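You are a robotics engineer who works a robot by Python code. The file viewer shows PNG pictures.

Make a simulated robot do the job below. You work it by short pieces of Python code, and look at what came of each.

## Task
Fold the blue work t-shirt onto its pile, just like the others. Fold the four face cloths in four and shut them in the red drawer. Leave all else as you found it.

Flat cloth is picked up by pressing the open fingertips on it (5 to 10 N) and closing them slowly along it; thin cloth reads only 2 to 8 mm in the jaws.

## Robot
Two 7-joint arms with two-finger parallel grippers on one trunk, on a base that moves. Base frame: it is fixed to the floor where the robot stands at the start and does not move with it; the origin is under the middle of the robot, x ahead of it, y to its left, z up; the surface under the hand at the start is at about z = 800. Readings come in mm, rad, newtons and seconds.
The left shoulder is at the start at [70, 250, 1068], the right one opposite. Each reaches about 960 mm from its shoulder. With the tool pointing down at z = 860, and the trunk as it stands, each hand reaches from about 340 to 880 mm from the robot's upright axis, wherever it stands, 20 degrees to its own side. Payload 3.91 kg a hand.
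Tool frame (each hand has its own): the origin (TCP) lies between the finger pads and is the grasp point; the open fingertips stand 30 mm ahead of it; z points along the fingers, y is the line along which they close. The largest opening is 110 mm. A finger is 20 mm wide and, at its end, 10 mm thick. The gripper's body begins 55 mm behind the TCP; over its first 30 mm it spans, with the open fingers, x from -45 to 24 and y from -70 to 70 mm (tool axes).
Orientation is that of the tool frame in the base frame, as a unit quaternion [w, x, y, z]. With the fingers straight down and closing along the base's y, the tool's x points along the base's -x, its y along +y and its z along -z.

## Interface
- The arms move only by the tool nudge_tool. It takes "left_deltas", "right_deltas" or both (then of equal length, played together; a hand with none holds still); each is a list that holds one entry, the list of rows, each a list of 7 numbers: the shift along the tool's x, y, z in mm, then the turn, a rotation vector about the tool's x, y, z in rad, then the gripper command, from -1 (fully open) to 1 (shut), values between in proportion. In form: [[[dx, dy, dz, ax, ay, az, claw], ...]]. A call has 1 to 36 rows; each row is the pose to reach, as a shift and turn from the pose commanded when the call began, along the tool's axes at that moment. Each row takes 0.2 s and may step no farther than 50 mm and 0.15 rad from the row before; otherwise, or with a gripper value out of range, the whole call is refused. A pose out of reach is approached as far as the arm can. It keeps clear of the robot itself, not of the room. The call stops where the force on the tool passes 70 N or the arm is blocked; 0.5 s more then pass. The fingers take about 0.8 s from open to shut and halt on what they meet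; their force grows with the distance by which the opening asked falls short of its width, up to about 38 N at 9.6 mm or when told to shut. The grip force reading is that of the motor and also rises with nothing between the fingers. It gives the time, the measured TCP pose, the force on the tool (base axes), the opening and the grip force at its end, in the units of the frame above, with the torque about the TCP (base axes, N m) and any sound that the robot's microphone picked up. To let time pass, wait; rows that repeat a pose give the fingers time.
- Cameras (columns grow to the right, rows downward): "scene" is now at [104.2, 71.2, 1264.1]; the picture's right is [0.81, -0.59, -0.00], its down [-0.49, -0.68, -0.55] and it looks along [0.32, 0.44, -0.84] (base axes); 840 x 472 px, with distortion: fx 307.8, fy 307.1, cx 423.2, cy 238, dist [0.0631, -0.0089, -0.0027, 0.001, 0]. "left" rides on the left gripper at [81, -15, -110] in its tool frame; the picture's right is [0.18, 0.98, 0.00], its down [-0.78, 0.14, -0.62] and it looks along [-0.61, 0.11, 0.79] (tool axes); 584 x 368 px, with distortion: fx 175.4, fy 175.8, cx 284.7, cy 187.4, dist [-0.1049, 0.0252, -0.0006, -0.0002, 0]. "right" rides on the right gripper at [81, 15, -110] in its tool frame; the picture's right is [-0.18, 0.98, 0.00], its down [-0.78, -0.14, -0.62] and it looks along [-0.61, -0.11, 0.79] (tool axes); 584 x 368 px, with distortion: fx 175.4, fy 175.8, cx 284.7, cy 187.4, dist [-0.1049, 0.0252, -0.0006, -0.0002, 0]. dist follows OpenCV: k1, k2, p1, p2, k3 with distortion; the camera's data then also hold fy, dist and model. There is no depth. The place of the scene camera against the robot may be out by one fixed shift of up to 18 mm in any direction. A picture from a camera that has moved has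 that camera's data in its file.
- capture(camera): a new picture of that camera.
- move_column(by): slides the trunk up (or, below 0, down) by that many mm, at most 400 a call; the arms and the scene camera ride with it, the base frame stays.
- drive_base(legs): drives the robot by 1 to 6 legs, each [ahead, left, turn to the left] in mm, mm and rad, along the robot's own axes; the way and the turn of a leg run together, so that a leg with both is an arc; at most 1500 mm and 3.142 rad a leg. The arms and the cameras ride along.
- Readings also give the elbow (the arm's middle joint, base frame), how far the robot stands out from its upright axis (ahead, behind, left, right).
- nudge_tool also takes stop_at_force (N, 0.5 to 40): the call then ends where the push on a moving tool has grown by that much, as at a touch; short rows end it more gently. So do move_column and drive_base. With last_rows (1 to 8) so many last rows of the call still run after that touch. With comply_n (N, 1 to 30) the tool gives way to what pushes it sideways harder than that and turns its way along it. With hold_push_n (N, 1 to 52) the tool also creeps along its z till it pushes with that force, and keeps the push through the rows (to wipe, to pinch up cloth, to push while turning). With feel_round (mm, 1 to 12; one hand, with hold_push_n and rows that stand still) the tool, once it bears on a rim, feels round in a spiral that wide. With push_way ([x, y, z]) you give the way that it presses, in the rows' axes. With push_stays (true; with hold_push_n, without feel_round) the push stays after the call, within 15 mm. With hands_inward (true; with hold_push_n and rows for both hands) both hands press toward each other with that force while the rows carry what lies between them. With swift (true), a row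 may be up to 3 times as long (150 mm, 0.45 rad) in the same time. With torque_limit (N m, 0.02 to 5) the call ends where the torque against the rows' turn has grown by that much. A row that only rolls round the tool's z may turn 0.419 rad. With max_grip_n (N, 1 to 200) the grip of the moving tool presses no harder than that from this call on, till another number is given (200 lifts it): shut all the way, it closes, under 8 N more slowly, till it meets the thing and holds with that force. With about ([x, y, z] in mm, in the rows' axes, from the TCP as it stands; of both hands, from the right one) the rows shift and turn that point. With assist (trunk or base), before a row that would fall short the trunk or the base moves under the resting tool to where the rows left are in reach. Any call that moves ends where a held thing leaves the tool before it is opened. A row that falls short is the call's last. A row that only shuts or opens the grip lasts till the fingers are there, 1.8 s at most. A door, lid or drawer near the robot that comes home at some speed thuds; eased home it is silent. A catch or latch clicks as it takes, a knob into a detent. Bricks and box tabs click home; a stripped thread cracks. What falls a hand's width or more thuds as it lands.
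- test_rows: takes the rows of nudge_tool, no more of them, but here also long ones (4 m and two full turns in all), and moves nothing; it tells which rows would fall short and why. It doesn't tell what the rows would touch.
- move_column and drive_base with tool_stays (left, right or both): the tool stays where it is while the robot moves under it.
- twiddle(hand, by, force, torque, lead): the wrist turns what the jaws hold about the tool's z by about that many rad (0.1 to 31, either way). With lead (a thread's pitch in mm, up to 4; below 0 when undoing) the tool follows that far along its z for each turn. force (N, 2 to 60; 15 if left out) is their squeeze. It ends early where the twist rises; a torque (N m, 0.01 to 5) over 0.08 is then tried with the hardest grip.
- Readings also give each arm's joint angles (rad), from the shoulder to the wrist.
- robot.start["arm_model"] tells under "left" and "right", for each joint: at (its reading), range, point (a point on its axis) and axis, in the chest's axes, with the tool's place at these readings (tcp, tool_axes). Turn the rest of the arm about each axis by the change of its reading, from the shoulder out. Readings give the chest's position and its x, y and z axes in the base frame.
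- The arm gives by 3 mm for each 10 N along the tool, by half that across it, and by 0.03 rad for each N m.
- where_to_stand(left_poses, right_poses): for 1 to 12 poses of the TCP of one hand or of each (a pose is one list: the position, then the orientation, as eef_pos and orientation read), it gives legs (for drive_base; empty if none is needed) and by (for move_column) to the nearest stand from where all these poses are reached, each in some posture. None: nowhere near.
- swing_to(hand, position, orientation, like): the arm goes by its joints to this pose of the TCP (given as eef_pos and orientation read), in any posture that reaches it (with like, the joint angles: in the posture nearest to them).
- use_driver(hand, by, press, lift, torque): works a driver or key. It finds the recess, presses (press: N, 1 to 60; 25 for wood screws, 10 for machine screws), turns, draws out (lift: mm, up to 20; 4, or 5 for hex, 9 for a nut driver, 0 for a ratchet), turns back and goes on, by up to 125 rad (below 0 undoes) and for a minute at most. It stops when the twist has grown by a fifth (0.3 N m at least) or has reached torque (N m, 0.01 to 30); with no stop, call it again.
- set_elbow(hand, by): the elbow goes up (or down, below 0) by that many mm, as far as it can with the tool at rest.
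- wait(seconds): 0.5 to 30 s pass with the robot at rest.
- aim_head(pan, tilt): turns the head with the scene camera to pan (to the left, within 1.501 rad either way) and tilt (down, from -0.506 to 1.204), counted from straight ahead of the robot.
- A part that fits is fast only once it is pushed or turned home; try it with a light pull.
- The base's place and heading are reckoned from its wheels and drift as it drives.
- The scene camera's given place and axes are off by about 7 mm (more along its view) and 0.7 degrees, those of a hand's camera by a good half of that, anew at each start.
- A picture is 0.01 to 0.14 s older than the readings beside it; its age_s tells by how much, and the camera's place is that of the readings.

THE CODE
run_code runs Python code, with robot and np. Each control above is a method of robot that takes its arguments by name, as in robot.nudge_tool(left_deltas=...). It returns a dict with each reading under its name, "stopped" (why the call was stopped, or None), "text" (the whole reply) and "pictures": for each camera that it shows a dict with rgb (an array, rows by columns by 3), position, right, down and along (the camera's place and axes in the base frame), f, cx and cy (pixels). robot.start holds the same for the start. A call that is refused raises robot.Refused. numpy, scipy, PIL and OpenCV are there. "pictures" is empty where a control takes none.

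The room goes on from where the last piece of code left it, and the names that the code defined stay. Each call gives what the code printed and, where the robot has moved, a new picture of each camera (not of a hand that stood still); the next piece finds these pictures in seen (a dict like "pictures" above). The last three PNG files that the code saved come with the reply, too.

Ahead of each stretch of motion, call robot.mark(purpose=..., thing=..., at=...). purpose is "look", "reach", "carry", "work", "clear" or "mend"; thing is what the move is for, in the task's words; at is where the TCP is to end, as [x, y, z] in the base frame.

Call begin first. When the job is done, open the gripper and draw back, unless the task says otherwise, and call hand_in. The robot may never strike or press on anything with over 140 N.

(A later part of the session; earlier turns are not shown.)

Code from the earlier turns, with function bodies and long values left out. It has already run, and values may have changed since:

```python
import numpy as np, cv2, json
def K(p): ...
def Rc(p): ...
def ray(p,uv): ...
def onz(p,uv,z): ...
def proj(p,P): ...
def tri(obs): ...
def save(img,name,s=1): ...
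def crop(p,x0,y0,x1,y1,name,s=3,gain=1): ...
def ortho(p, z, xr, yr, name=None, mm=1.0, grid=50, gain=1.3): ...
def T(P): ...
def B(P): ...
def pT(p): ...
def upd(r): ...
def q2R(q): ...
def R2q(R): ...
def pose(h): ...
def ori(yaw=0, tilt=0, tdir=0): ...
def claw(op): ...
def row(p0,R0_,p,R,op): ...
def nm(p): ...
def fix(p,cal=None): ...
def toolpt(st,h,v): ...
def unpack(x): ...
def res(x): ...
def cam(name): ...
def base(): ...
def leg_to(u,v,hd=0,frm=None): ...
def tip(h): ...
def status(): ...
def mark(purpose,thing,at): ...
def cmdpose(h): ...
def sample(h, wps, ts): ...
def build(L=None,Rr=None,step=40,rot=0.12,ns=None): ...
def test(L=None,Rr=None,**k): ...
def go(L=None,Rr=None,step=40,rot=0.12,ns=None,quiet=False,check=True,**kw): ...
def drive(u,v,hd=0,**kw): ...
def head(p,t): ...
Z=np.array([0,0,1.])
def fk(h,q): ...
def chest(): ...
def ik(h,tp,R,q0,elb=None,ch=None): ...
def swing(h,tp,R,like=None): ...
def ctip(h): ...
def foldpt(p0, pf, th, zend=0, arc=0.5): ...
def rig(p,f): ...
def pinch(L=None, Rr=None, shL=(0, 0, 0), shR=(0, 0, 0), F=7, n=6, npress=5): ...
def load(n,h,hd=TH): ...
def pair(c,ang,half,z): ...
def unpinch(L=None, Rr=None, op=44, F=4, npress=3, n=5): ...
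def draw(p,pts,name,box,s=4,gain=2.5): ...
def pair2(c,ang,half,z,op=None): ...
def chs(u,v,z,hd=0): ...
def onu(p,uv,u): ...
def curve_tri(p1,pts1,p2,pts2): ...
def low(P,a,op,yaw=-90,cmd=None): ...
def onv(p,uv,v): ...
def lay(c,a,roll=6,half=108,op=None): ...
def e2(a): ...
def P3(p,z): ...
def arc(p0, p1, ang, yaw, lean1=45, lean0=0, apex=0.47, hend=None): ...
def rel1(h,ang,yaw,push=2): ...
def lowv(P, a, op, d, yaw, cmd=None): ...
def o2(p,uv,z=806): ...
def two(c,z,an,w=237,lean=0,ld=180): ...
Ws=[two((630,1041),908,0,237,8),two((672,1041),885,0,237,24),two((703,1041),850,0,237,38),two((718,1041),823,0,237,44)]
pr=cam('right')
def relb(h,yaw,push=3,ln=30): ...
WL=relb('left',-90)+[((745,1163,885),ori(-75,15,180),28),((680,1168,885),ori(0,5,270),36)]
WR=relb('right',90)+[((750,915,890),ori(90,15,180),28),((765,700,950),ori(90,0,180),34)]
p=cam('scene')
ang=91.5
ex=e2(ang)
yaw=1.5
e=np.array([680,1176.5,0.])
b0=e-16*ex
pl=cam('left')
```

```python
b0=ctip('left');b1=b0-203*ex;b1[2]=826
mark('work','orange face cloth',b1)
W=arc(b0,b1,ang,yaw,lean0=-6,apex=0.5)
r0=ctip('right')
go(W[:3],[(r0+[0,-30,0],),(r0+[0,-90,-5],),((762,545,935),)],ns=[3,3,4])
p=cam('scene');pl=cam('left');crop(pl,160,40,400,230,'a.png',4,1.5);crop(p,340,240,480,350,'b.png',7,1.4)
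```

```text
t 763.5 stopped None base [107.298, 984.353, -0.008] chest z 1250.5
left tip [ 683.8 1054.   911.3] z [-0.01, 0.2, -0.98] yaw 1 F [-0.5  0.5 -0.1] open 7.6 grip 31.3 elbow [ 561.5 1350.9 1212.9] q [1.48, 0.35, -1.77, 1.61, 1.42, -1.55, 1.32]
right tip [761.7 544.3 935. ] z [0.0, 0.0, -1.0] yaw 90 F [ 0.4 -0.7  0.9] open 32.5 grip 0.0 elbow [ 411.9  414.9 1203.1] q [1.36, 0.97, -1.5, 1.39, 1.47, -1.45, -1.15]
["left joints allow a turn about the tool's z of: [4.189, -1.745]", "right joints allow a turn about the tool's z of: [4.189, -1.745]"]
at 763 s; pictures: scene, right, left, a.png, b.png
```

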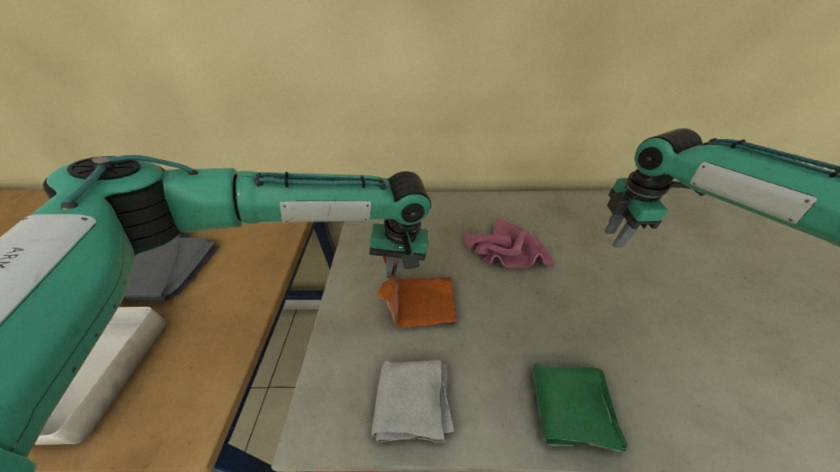

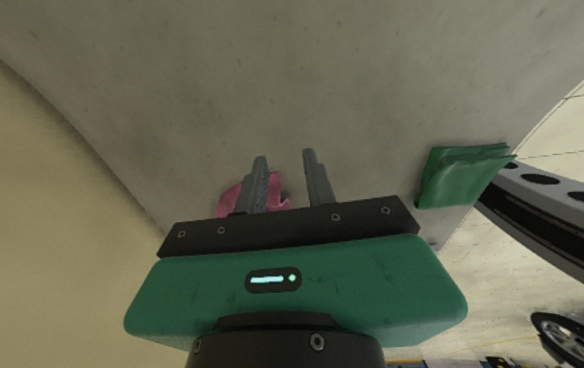

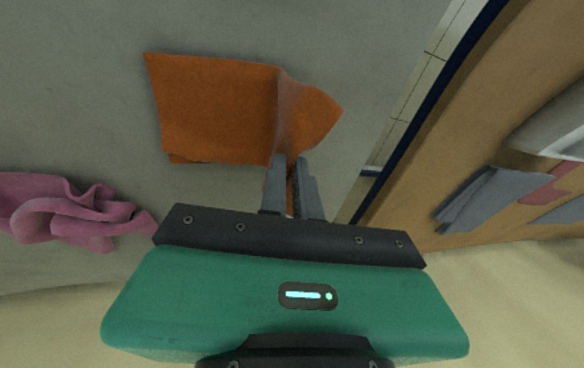

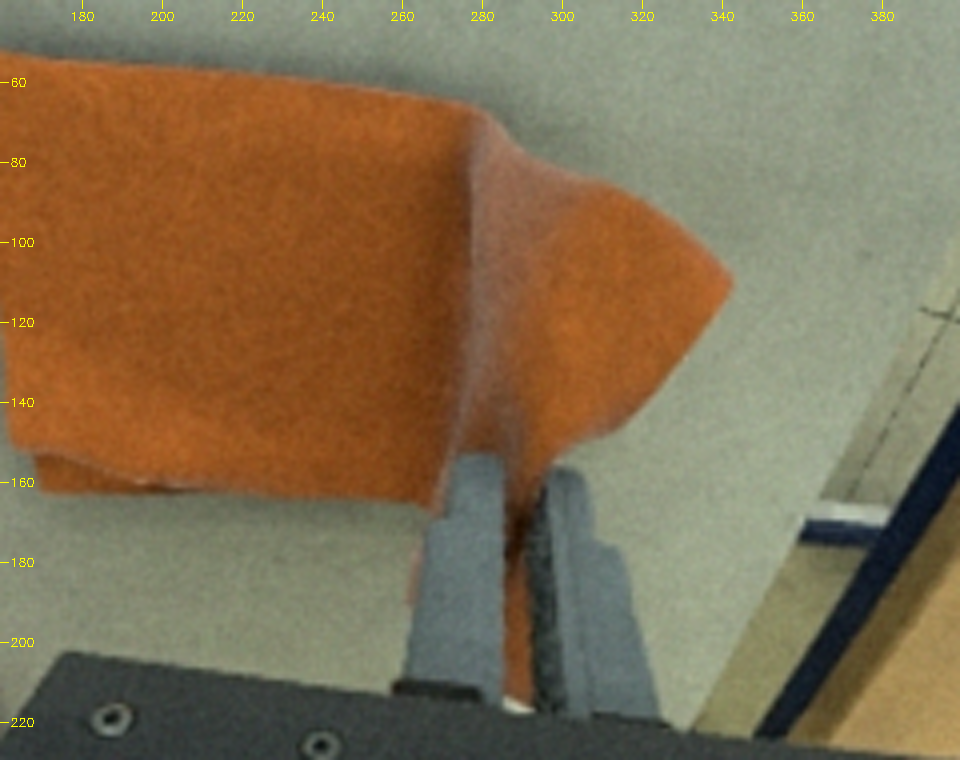

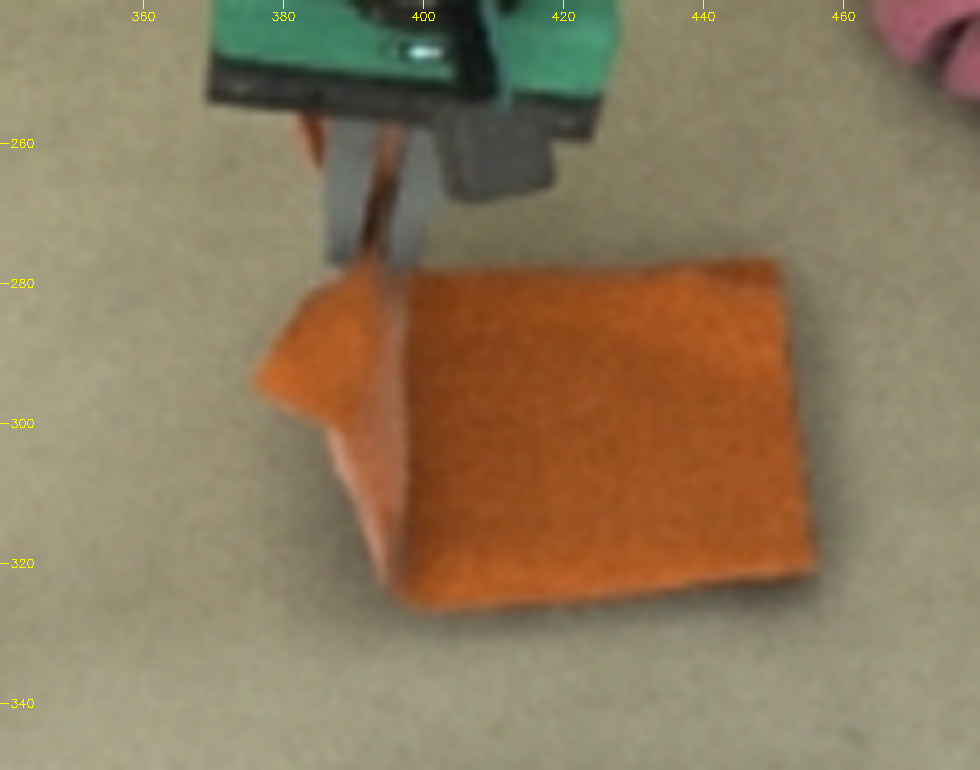

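```python
go(W[3:],None,ns=[4,3,3])
p=cam('scene');pl=cam('left');crop(pl,200,40,440,230,'a.png',4,1.5);crop(p,370,250,490,350,'b.png',7,1.4)
```

```text
t 766.6 stopped None base [107.298, 984.353, -0.008] chest z 1250.9
left tip [687.7 945.2 825.4] z [-0.02, 0.71, -0.71] yaw 1 F [-0.5  0.5  1.6] open 7.0 grip 29.7 elbow [ 536.7 1091.2 1141.1] q [1.3, -0.32, -2.03, 0.8, 1.36, -1.86, 1.21]
right tip [762.1 544.2 935.1] z [0.0, -0.0, -1.0] yaw 90 F [ 0.5 -0.5  0.4] open 32.5 grip 0.0 elbow [ 413.6  416.4 1202.9] q [1.37, 0.97, -1.5, 1.39, 1.47, -1.45, -1.14]
["left joints allow a turn about the tool's z of: [4.189, -1.745]"]
at 767 s; pictures: scene, left, a.png, b.png
```

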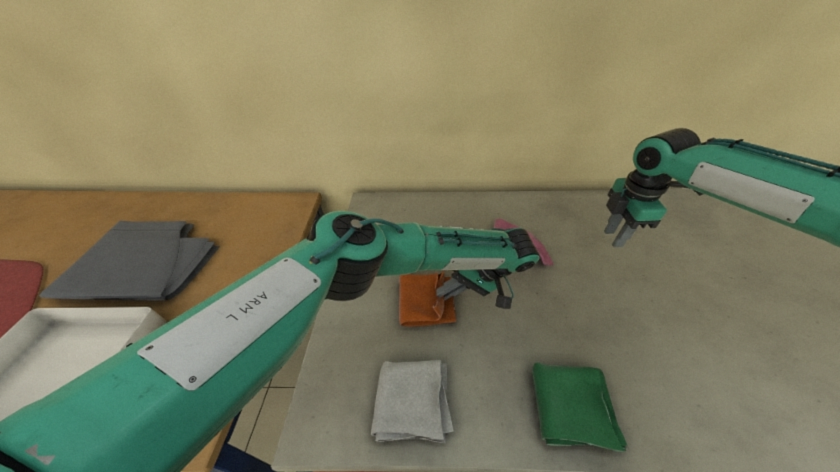

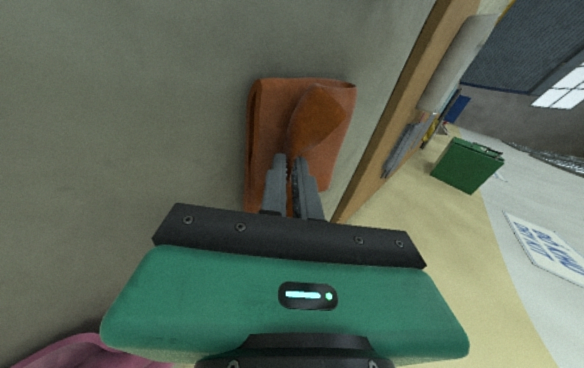

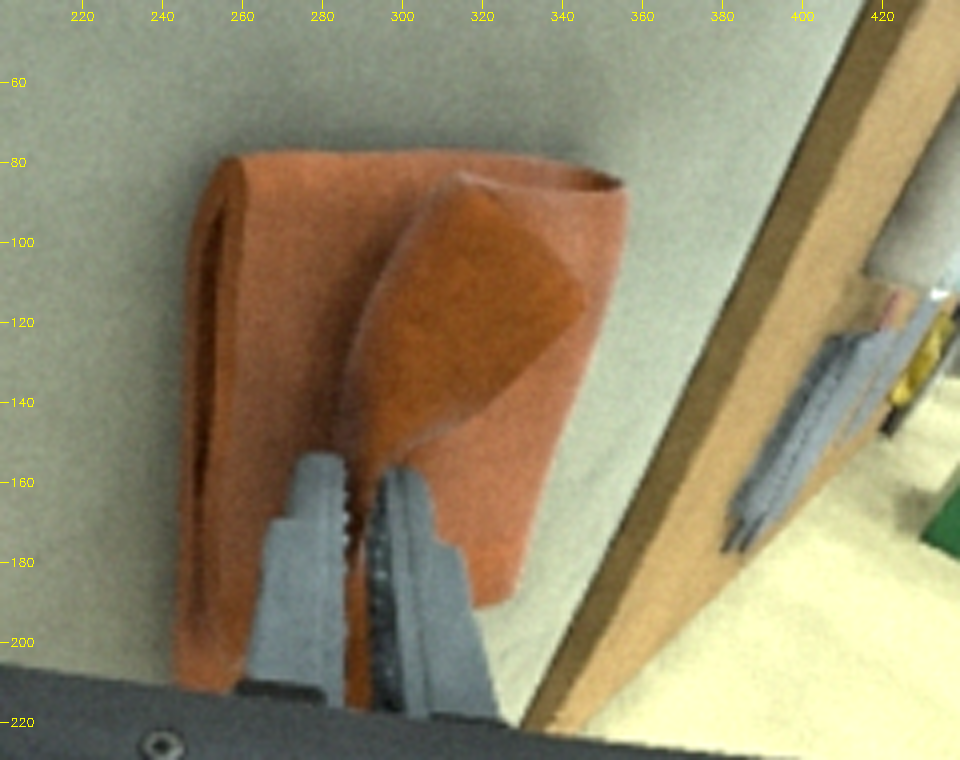

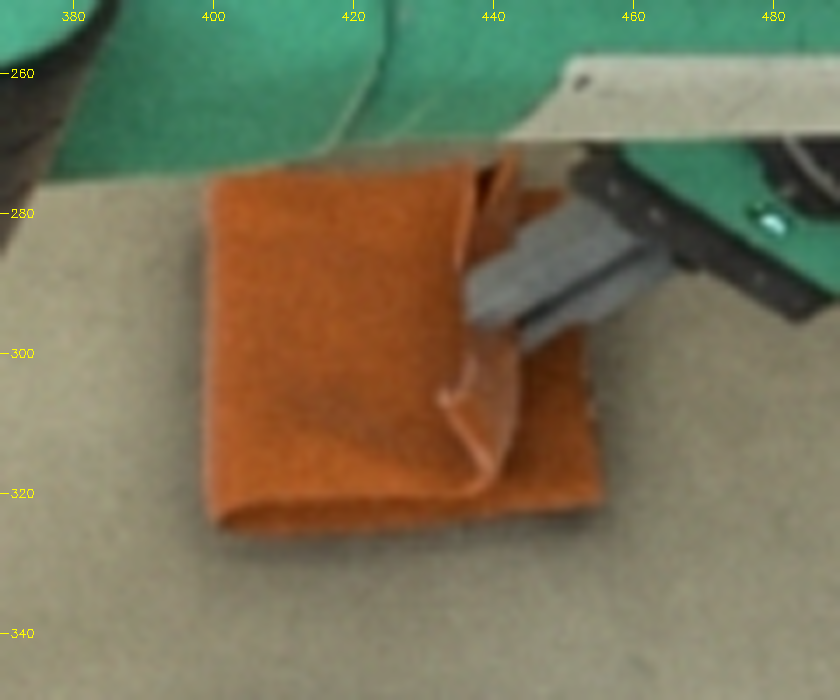

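```python
a=ctip('left')
mark('clear','orange face cloth',(740,880,930))
W=[(a-6*ex+0*Z,None,0),(a-9*ex+3*Z,None,24),(a-50*ex+13*Z,ori(yaw,38,ang),26),(a-58*ex+70*Z,ori(yaw,20,ang),30),((760,900,935),ori(-35,5,ang),34)]
go(W,None,ns=[2,2,3,3,5])
p=cam('scene');pl=cam('left');ortho(p,812,(560,800),(840,1100),'a.png',0.3,20,1.4);crop(pl,150,0,450,200,'b.png',3,1.4)
```

```text
t 770.2 stopped None base [107.298, 984.353, -0.008] chest z 1251.3
left tip [759.5 901.  935.3] z [-0.0, 0.08, -1.0] yaw -35 F [-0.6  0.9  0.1] open 33.6 grip 0.1 elbow [ 577.7 1206.4 1207.8] q [1.47, -0.02, -1.67, 1.09, 1.49, -1.51, 0.52]
right tip [762.  543.9 935.1] z [0.0, -0.0, -1.0] yaw 90 F [ 0.4 -0.5  0.6] open 32.5 grip 0.1 elbow [ 413.4  415.3 1202.8] q [1.36, 0.97, -1.5, 1.39, 1.47, -1.45, -1.14]
["left joints allow a turn about the tool's z of: [3.491, -2.443]"]
at 770 s; pictures: scene, left, a.png, b.png
```

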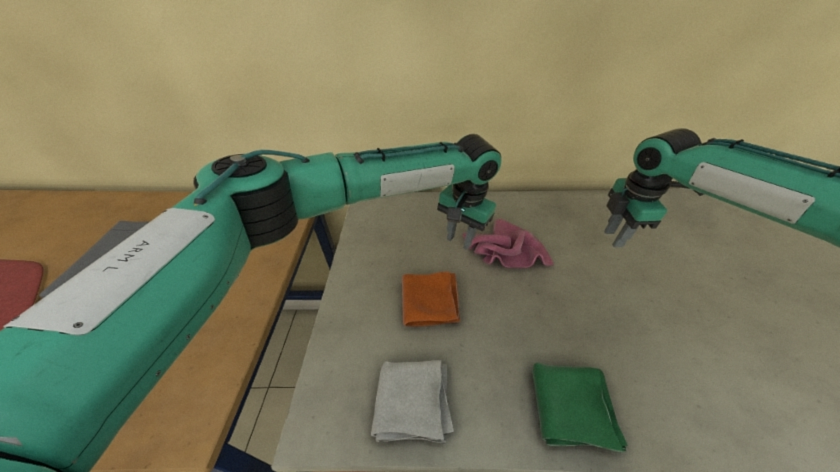

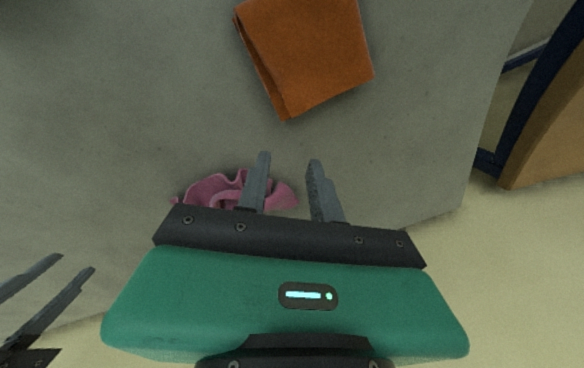

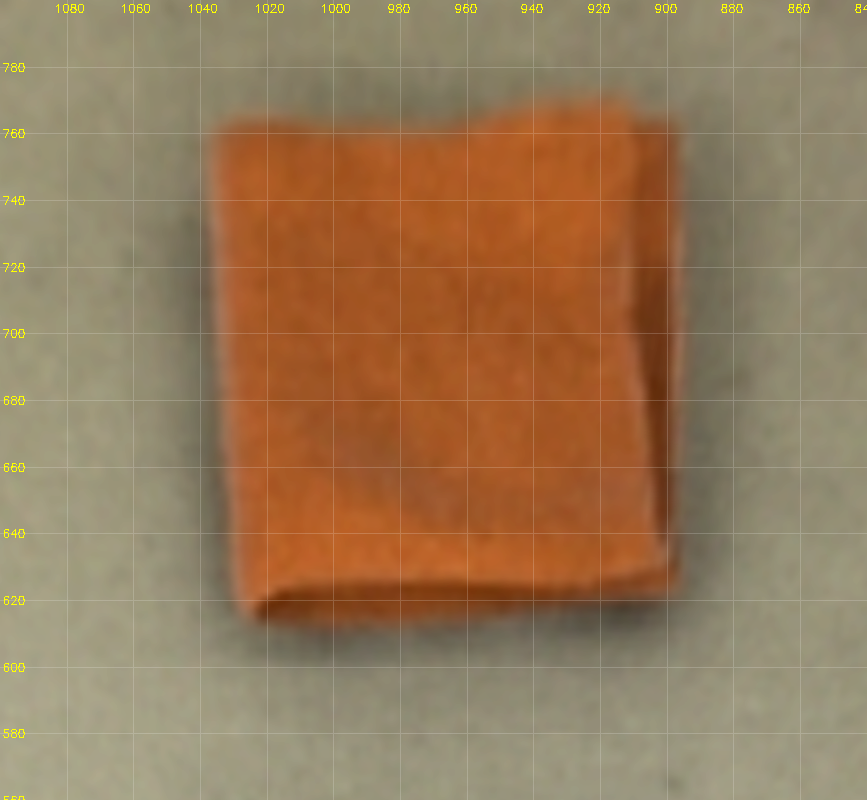

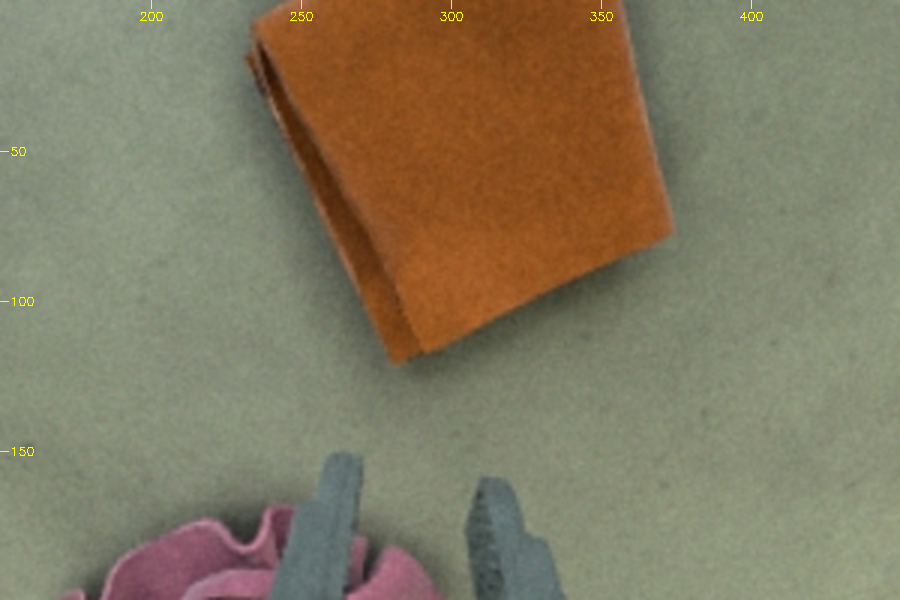

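```python
pr=cam('right')
crop(p,455,208,565,280,'a.png',10,1.5);crop(pl,160,155,310,220,'b.png',7,1.6);ortho(p,808,(740,1020),(590,910),'c.png',0.3,20,1.5)
```

```text
at 770 s; pictures: a.png, b.png, c.png
```

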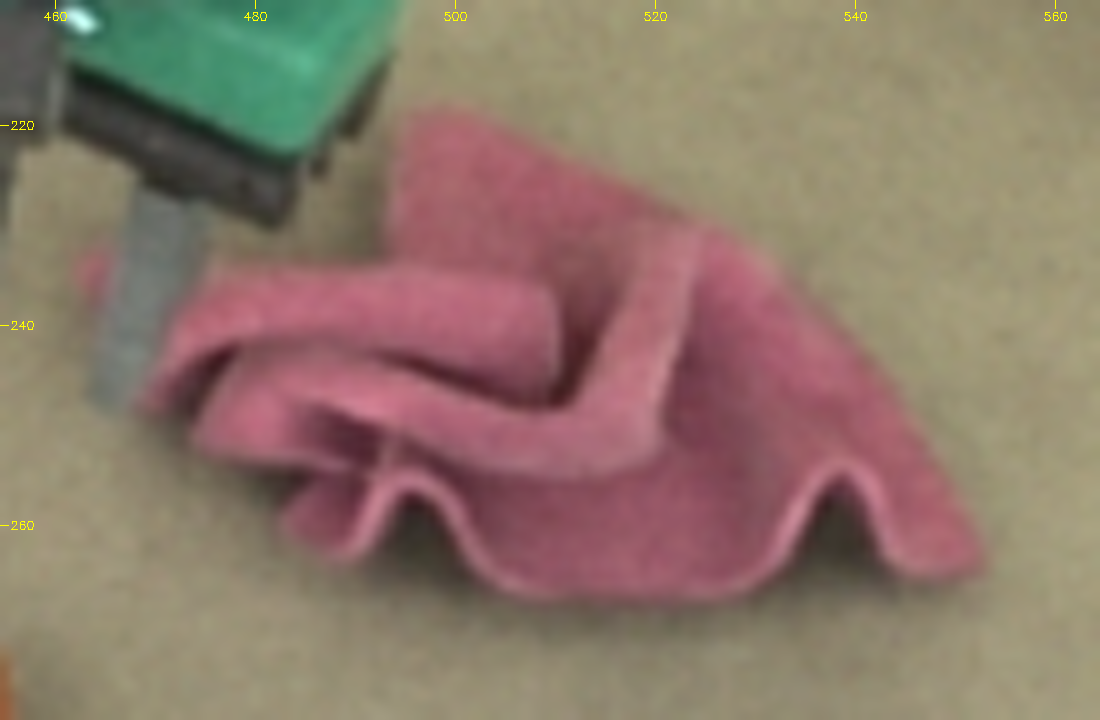

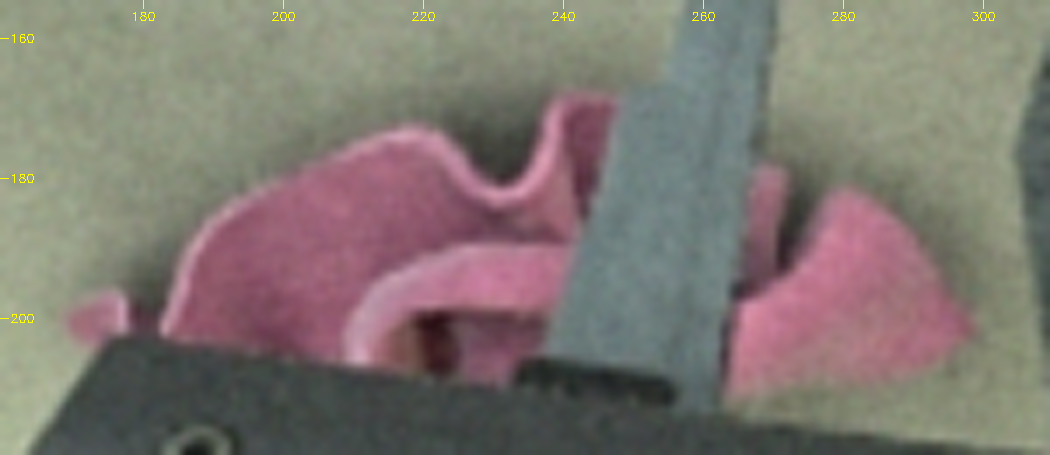

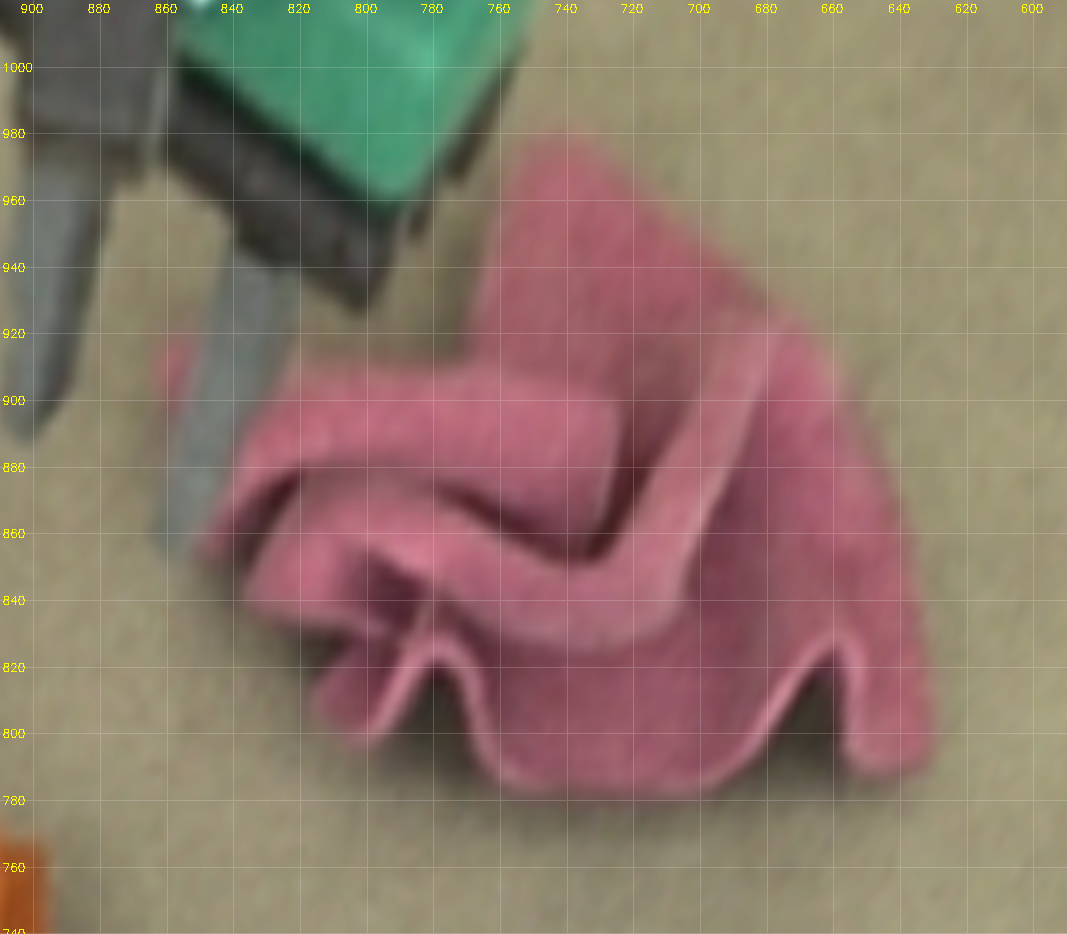

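```python
mark('reach','pink face cloth',(815,805,870))
drive(115,700,0,tool_stays='both')
go([((790,860,915),ori(-70,2,0),30),((800,830,880),ori(-90,3,0),30)],[((785,590,915),ori(90,2,0),30),((798,632,880),ori(90,3,0),30)],ns=[5,4])
p=cam('scene');pl=cam('left');pr=cam('right')
crop(pl,210,90,370,220,'a.png',6,1.6);crop(pr,210,90,370,220,'b.png',6,1.6);ortho(p,808,(740,1020),(590,910),'c.png',0.3,20,1.5)
```

```text
t 776.4 stopped None base [114.698, 699.305, 0.001] chest z 1250.0
left tip [760.2 900.4 935.6] z [-0.0, 0.08, -1.0] yaw -35 F [-0.3  0.5  0.1] open 33.6 grip 0.0 elbow [ 524.  1164.1 1223.1] q [1.5, 0.61, -1.7, 1.54, 1.47, -1.46, 0.34]
right tip [762.4 544.2 935.5] z [-0.0, 0.0, -1.0] yaw 90 F [ 0.5 -0.7  0.8] open 32.5 grip 0.0 elbow [ 530.1  252.3 1187. ] q [1.39, 0.57, -1.53, 1.52, 1.42, -1.5, -0.61]
t 779.2 stopped None base [114.645, 699.436, 0.001] chest z 1249.5
left tip [800.  829.  880.2] z [0.05, -0.0, -1.0] yaw -90 F [-0.5  0.6  0.2] open 30.5 grip 0.1 elbow [ 551.4 1104.8 1189.8] q [1.42, 0.44, -1.71, 1.35, 1.43, -1.3, -0.63]
right tip [798.2 631.6 879.9] z [0.05, -0.0, -1.0] yaw 90 F [ 0.2 -0.5  0.6] open 29.4 grip 0.0 elbow [ 560.3  339.6 1155.2] q [1.32, 0.33, -1.56, 1.3, 1.31, -1.41, -0.59]
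["left joints allow a turn about the tool's z of: [2.269, -3.665]", "right joints allow a turn about the tool's z of: [3.665, -2.269]"]
at 779 s; pictures: scene, right, left, a.png, b.png, c.png
```

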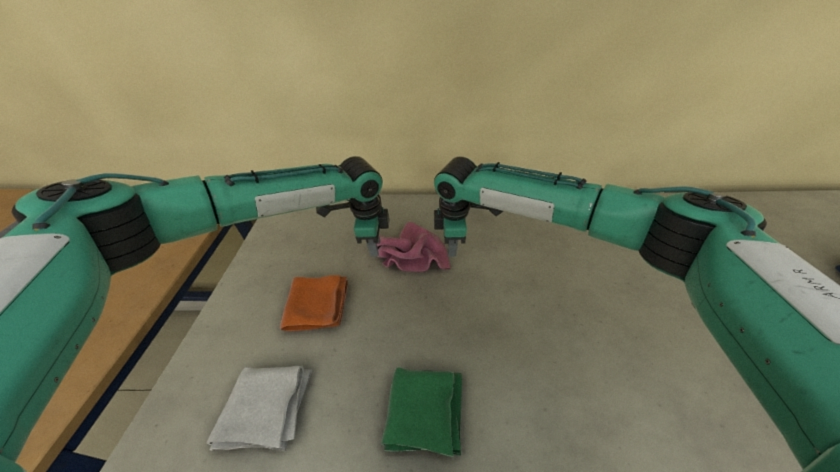

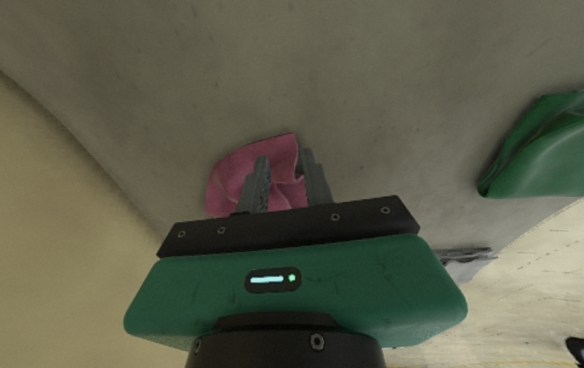

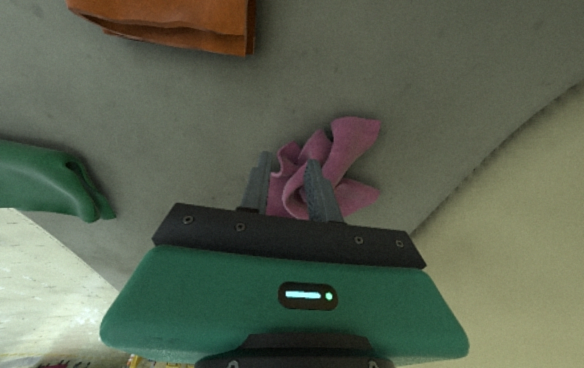

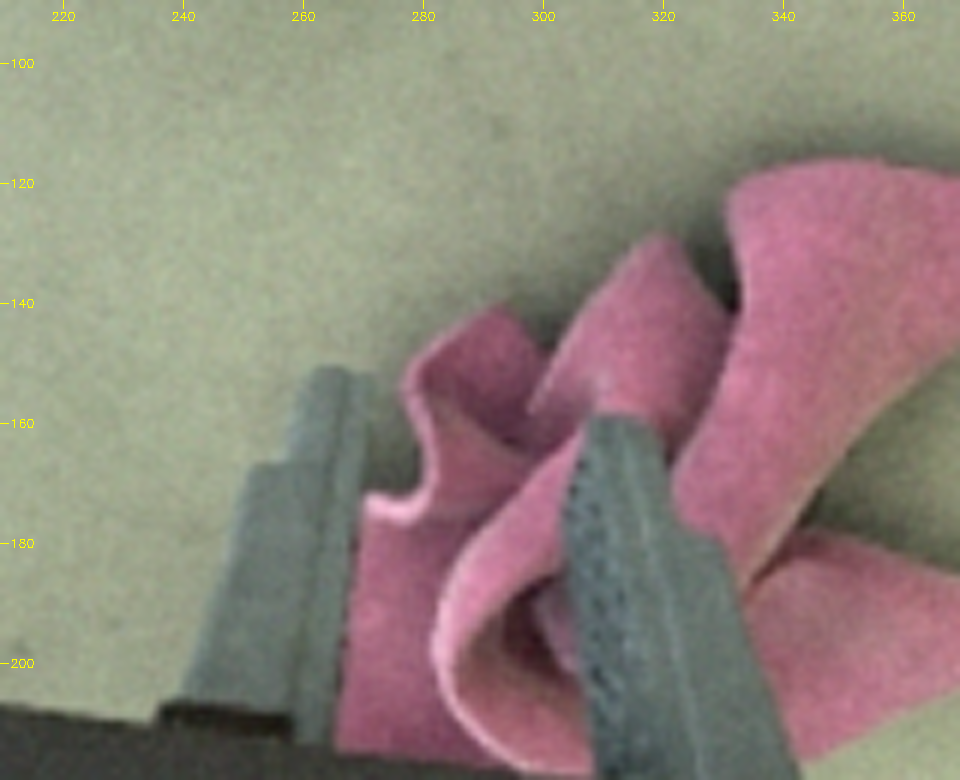

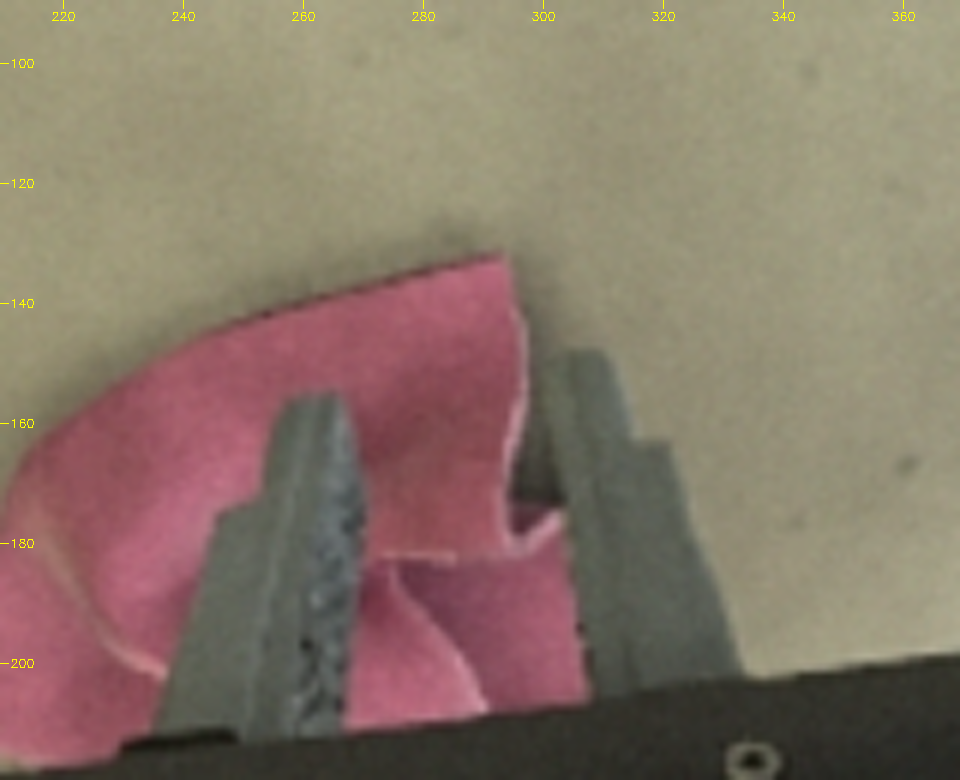

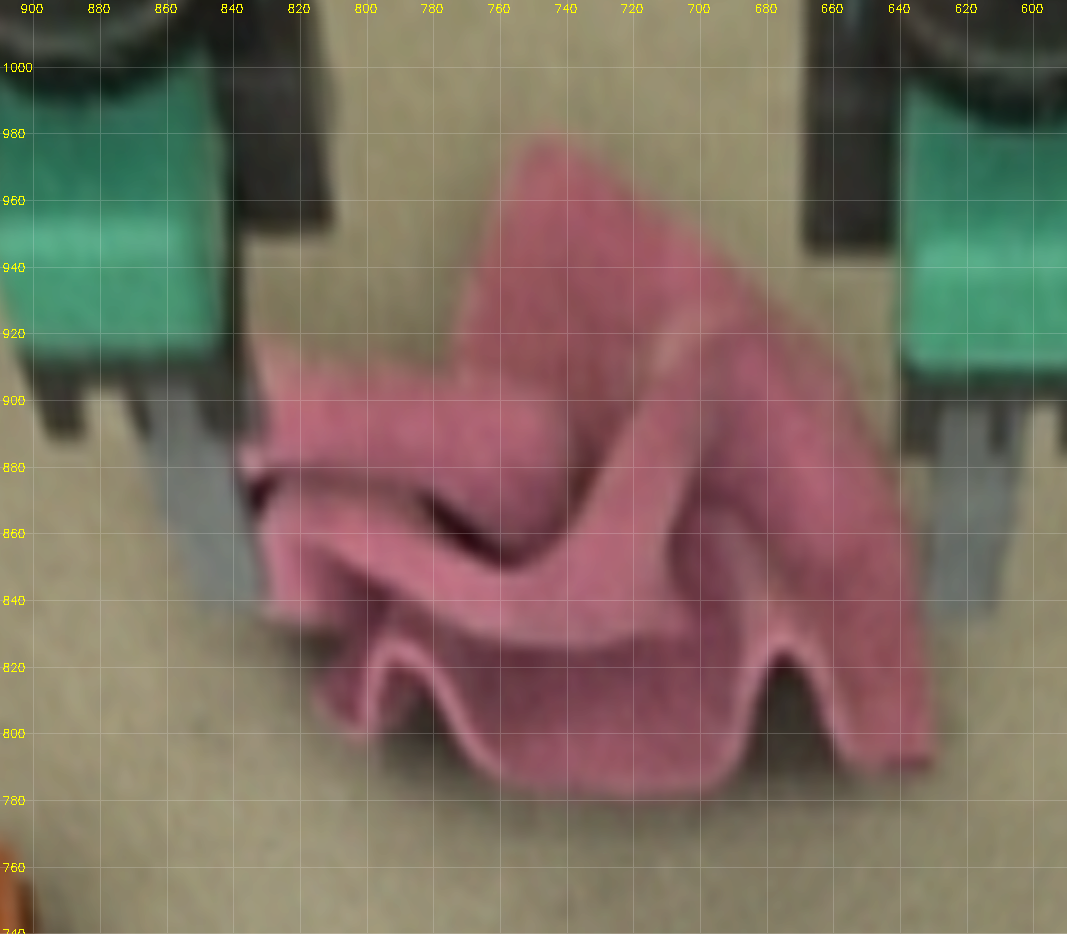

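```python
ortho(pl,805,(760,880),(750,880),'a.png',0.15,10,1.6);ortho(pr,805,(750,870),(600,730),'b.png',0.15,10,1.6)
for n,a,b in[('D',(811,816),(293,140)),('Dfoot',(798,802),(278,153)),('crest',(826,789),(278,176)),('lobe',(835,831),(319,129))]:
    X,e=tri([(p,o2(p,a,808)),(pl,b)]);print(n,X.round(1),e)
for n,a,b in[('A',(790,630),(294,132)),('crest',(826,675),(295,181))]:
    X,e=tri([(p,o2(p,a,808)),(pr,b)]);print(n,X.round(1),e)
```

```text
D [815.2 818.8 800.4] [2.2, 2.2]
Dfoot [796.9 802.3 808.7] [0.7, 0.7]
crest [799.7 785.2 837.6] [1.2, 1.2]
lobe [848.3 836.1 790.2] [2.1, 2.1]
A [788.5 629.7 809.4] [0.6, 0.6]
crest [793.4 676.  846.5] [0.0, 0.0]
at 779 s; pictures: a.png, b.png
```

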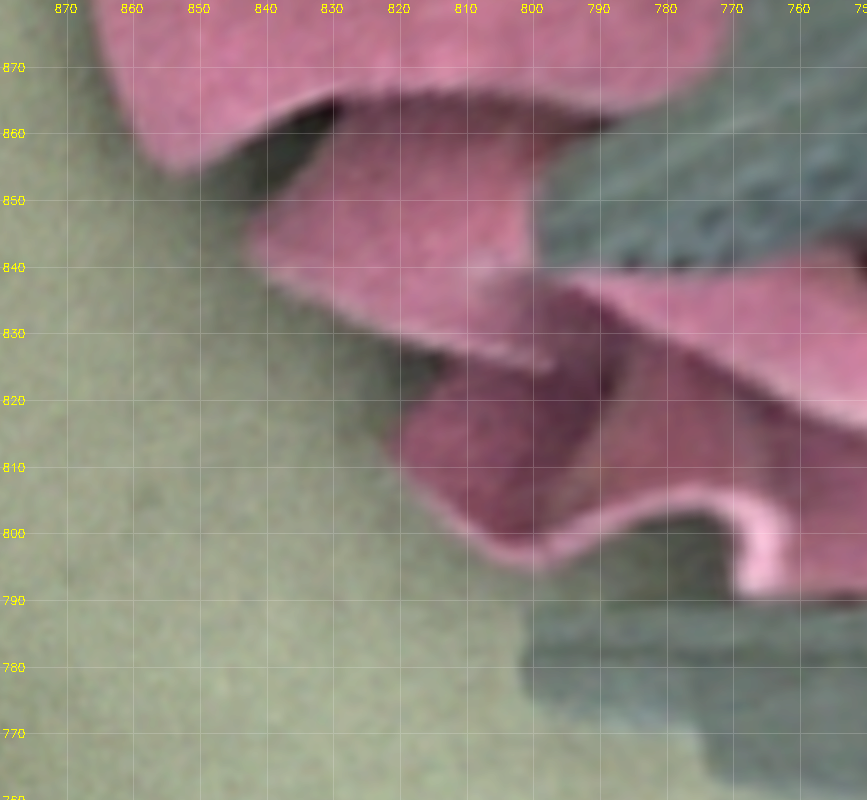

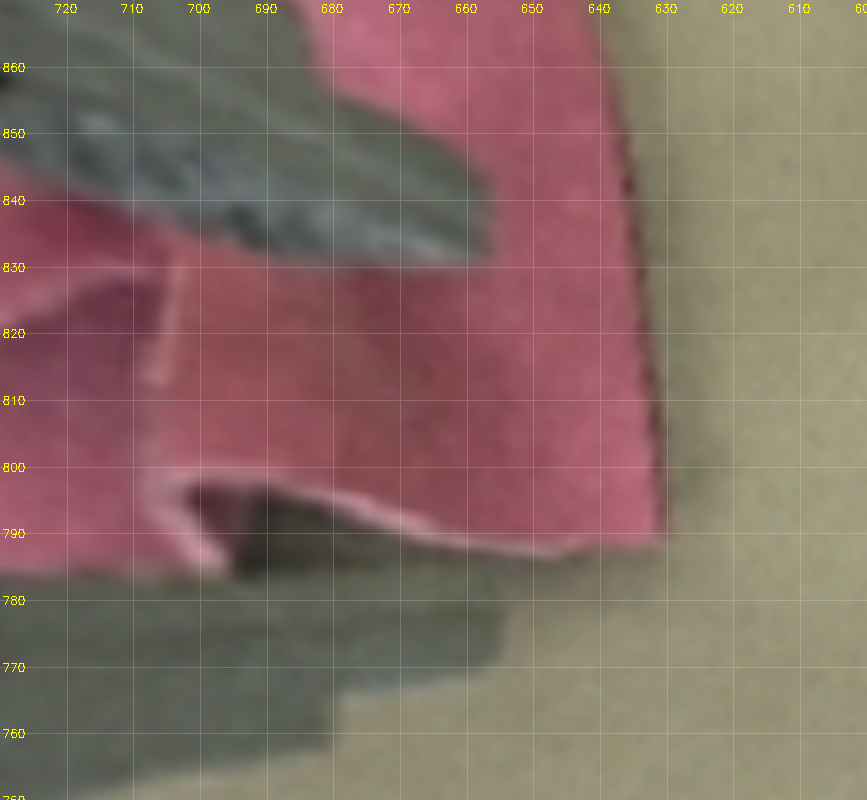

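```python
aL=145;exL=e2(aL);mD=np.array([805.5,812.0,0]);RL=ori(aL-270,3,aL+180)
aR=182;exR=e2(aR);pA=np.array([789,644.5,0])-15*exR;RR=ori(aR-90,3,aR+180)
mark('reach','pink face cloth',P3(mD-12*exL,810))
go([(P3(mD+11*exL,835),RL,28),(P3(mD+11*exL,809),RL,28),(P3(mD-20*exL,808.5),RL,28),(P3(mD-12*exL,809),RL,28)],[(P3(pA,850),RR,34),(P3(pA,830),RR,34),(P3(pA,817),RR,34),(P3(pA,813),RR,34)],ns=[5,3,4,2])
pl=cam('left');pr=cam('right')
crop(pl,210,90,370,220,'a.png',6,1.6);crop(pr,210,90,370,220,'b.png',6,1.6)
```

```text
t 782.4 stopped None base [114.645, 699.436, 0.001] chest z 1249.8
left tip [815.6 805.4 809.8] z [0.04, -0.03, -1.0] yaw -125 F [-0.4  0.6  0.2] open 27.4 grip 0.1 elbow [ 558.4 1062.7 1155.1] q [1.33, 0.33, -1.76, 1.15, 1.44, -1.19, -1.32]
right tip [804.9 645.3 813.4] z [0.05, 0.0, -1.0] yaw 92 F [ 0.3 -0.4  0.4] open 32.5 grip 0.0 elbow [ 558.   367.4 1124. ] q [1.24, 0.26, -1.6, 1.16, 1.27, -1.31, -0.66]
["left joints allow a turn about the tool's z of: [1.571, -4.363]", "right joints allow a turn about the tool's z of: [4.363, -2.269]"]
at 782 s; pictures: scene, right, left, a.png, b.png
```

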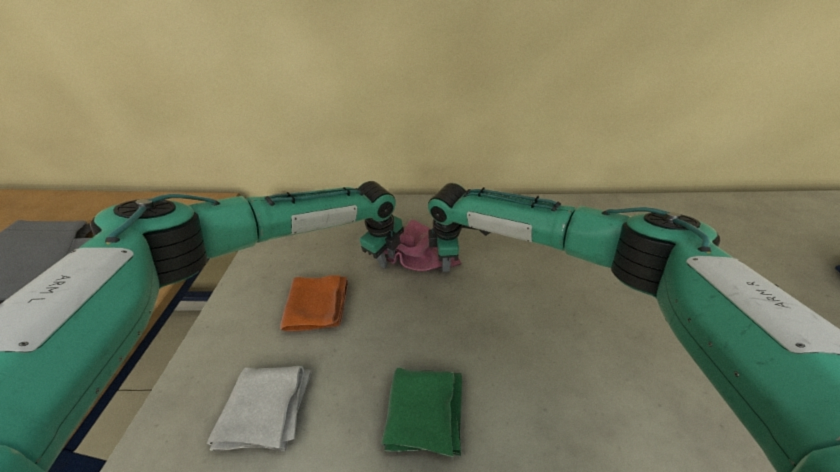

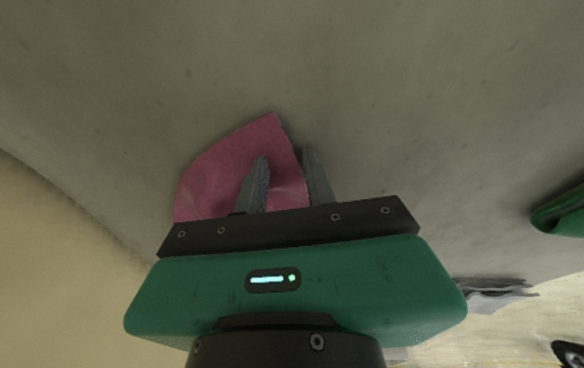

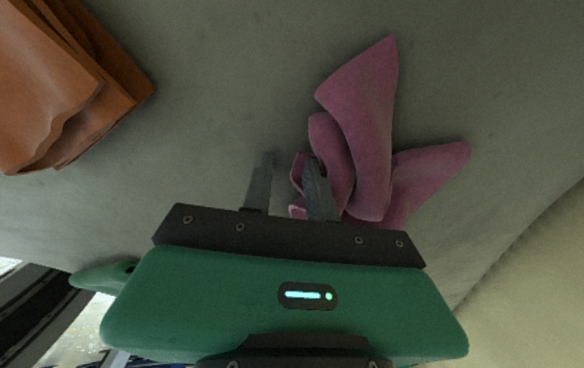

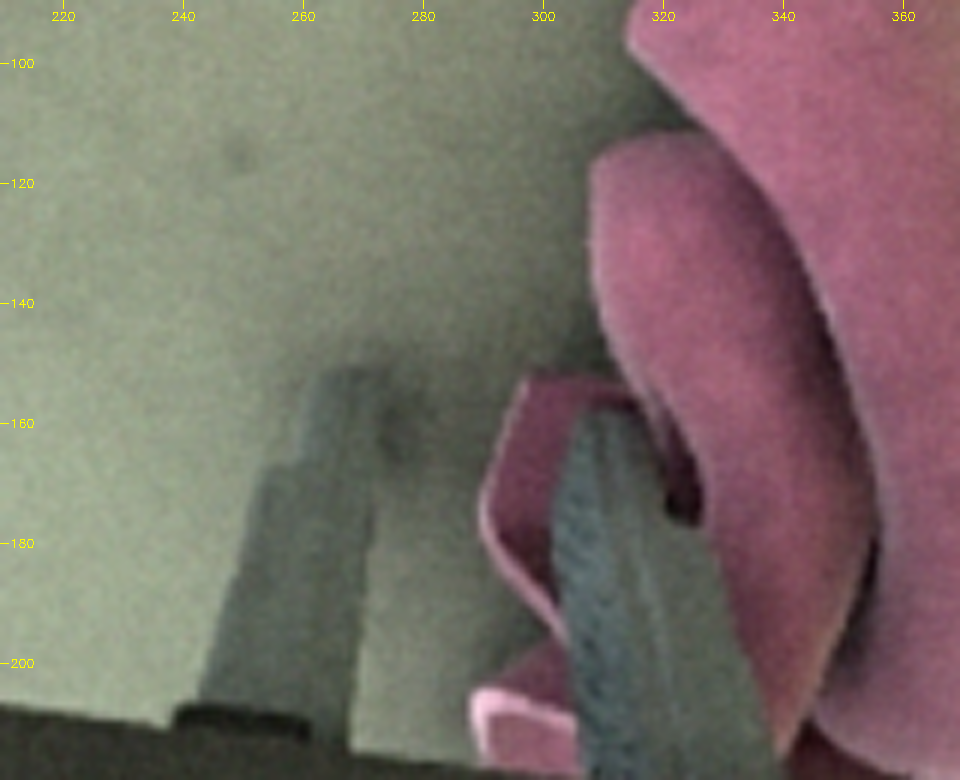

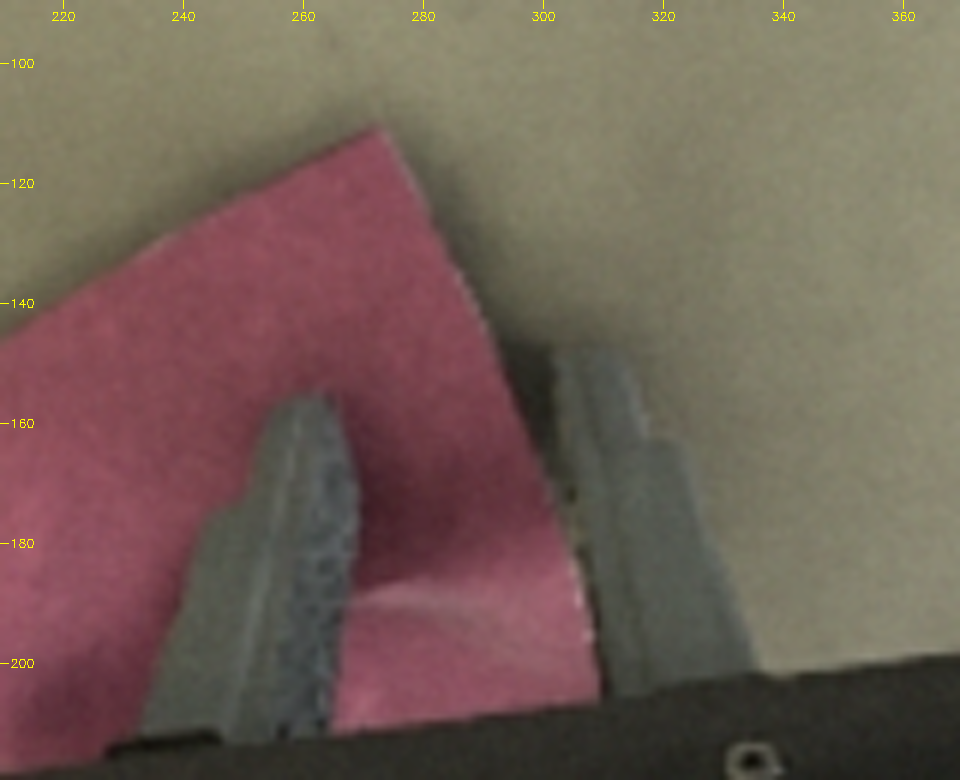

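```python
p=cam('scene')
ortho(pl,805,(780,1020),(680,900),'a.png',0.25,20,1.7);ortho(pr,805,(750,1000),(560,760),'b.png',0.25,20,1.6);crop(p,360,200,480,285,'c.png',8,1.6)
print(onz(pl,(297,152),805).round(1),onz(pl,(290,173),806).round(1),onz(pl,(393,35),806).round(1),onz(pl,(470,143),805).round(1),onz(pr,(273,111),806).round(1))
```

```text
[829.1 812.  805. ] [814.3 794.7 806. ] [920.6 864.6 806. ] [989.5 747.8 805. ] [806.7 599.5 806. ]
at 782 s; pictures: a.png, b.png, c.png
```

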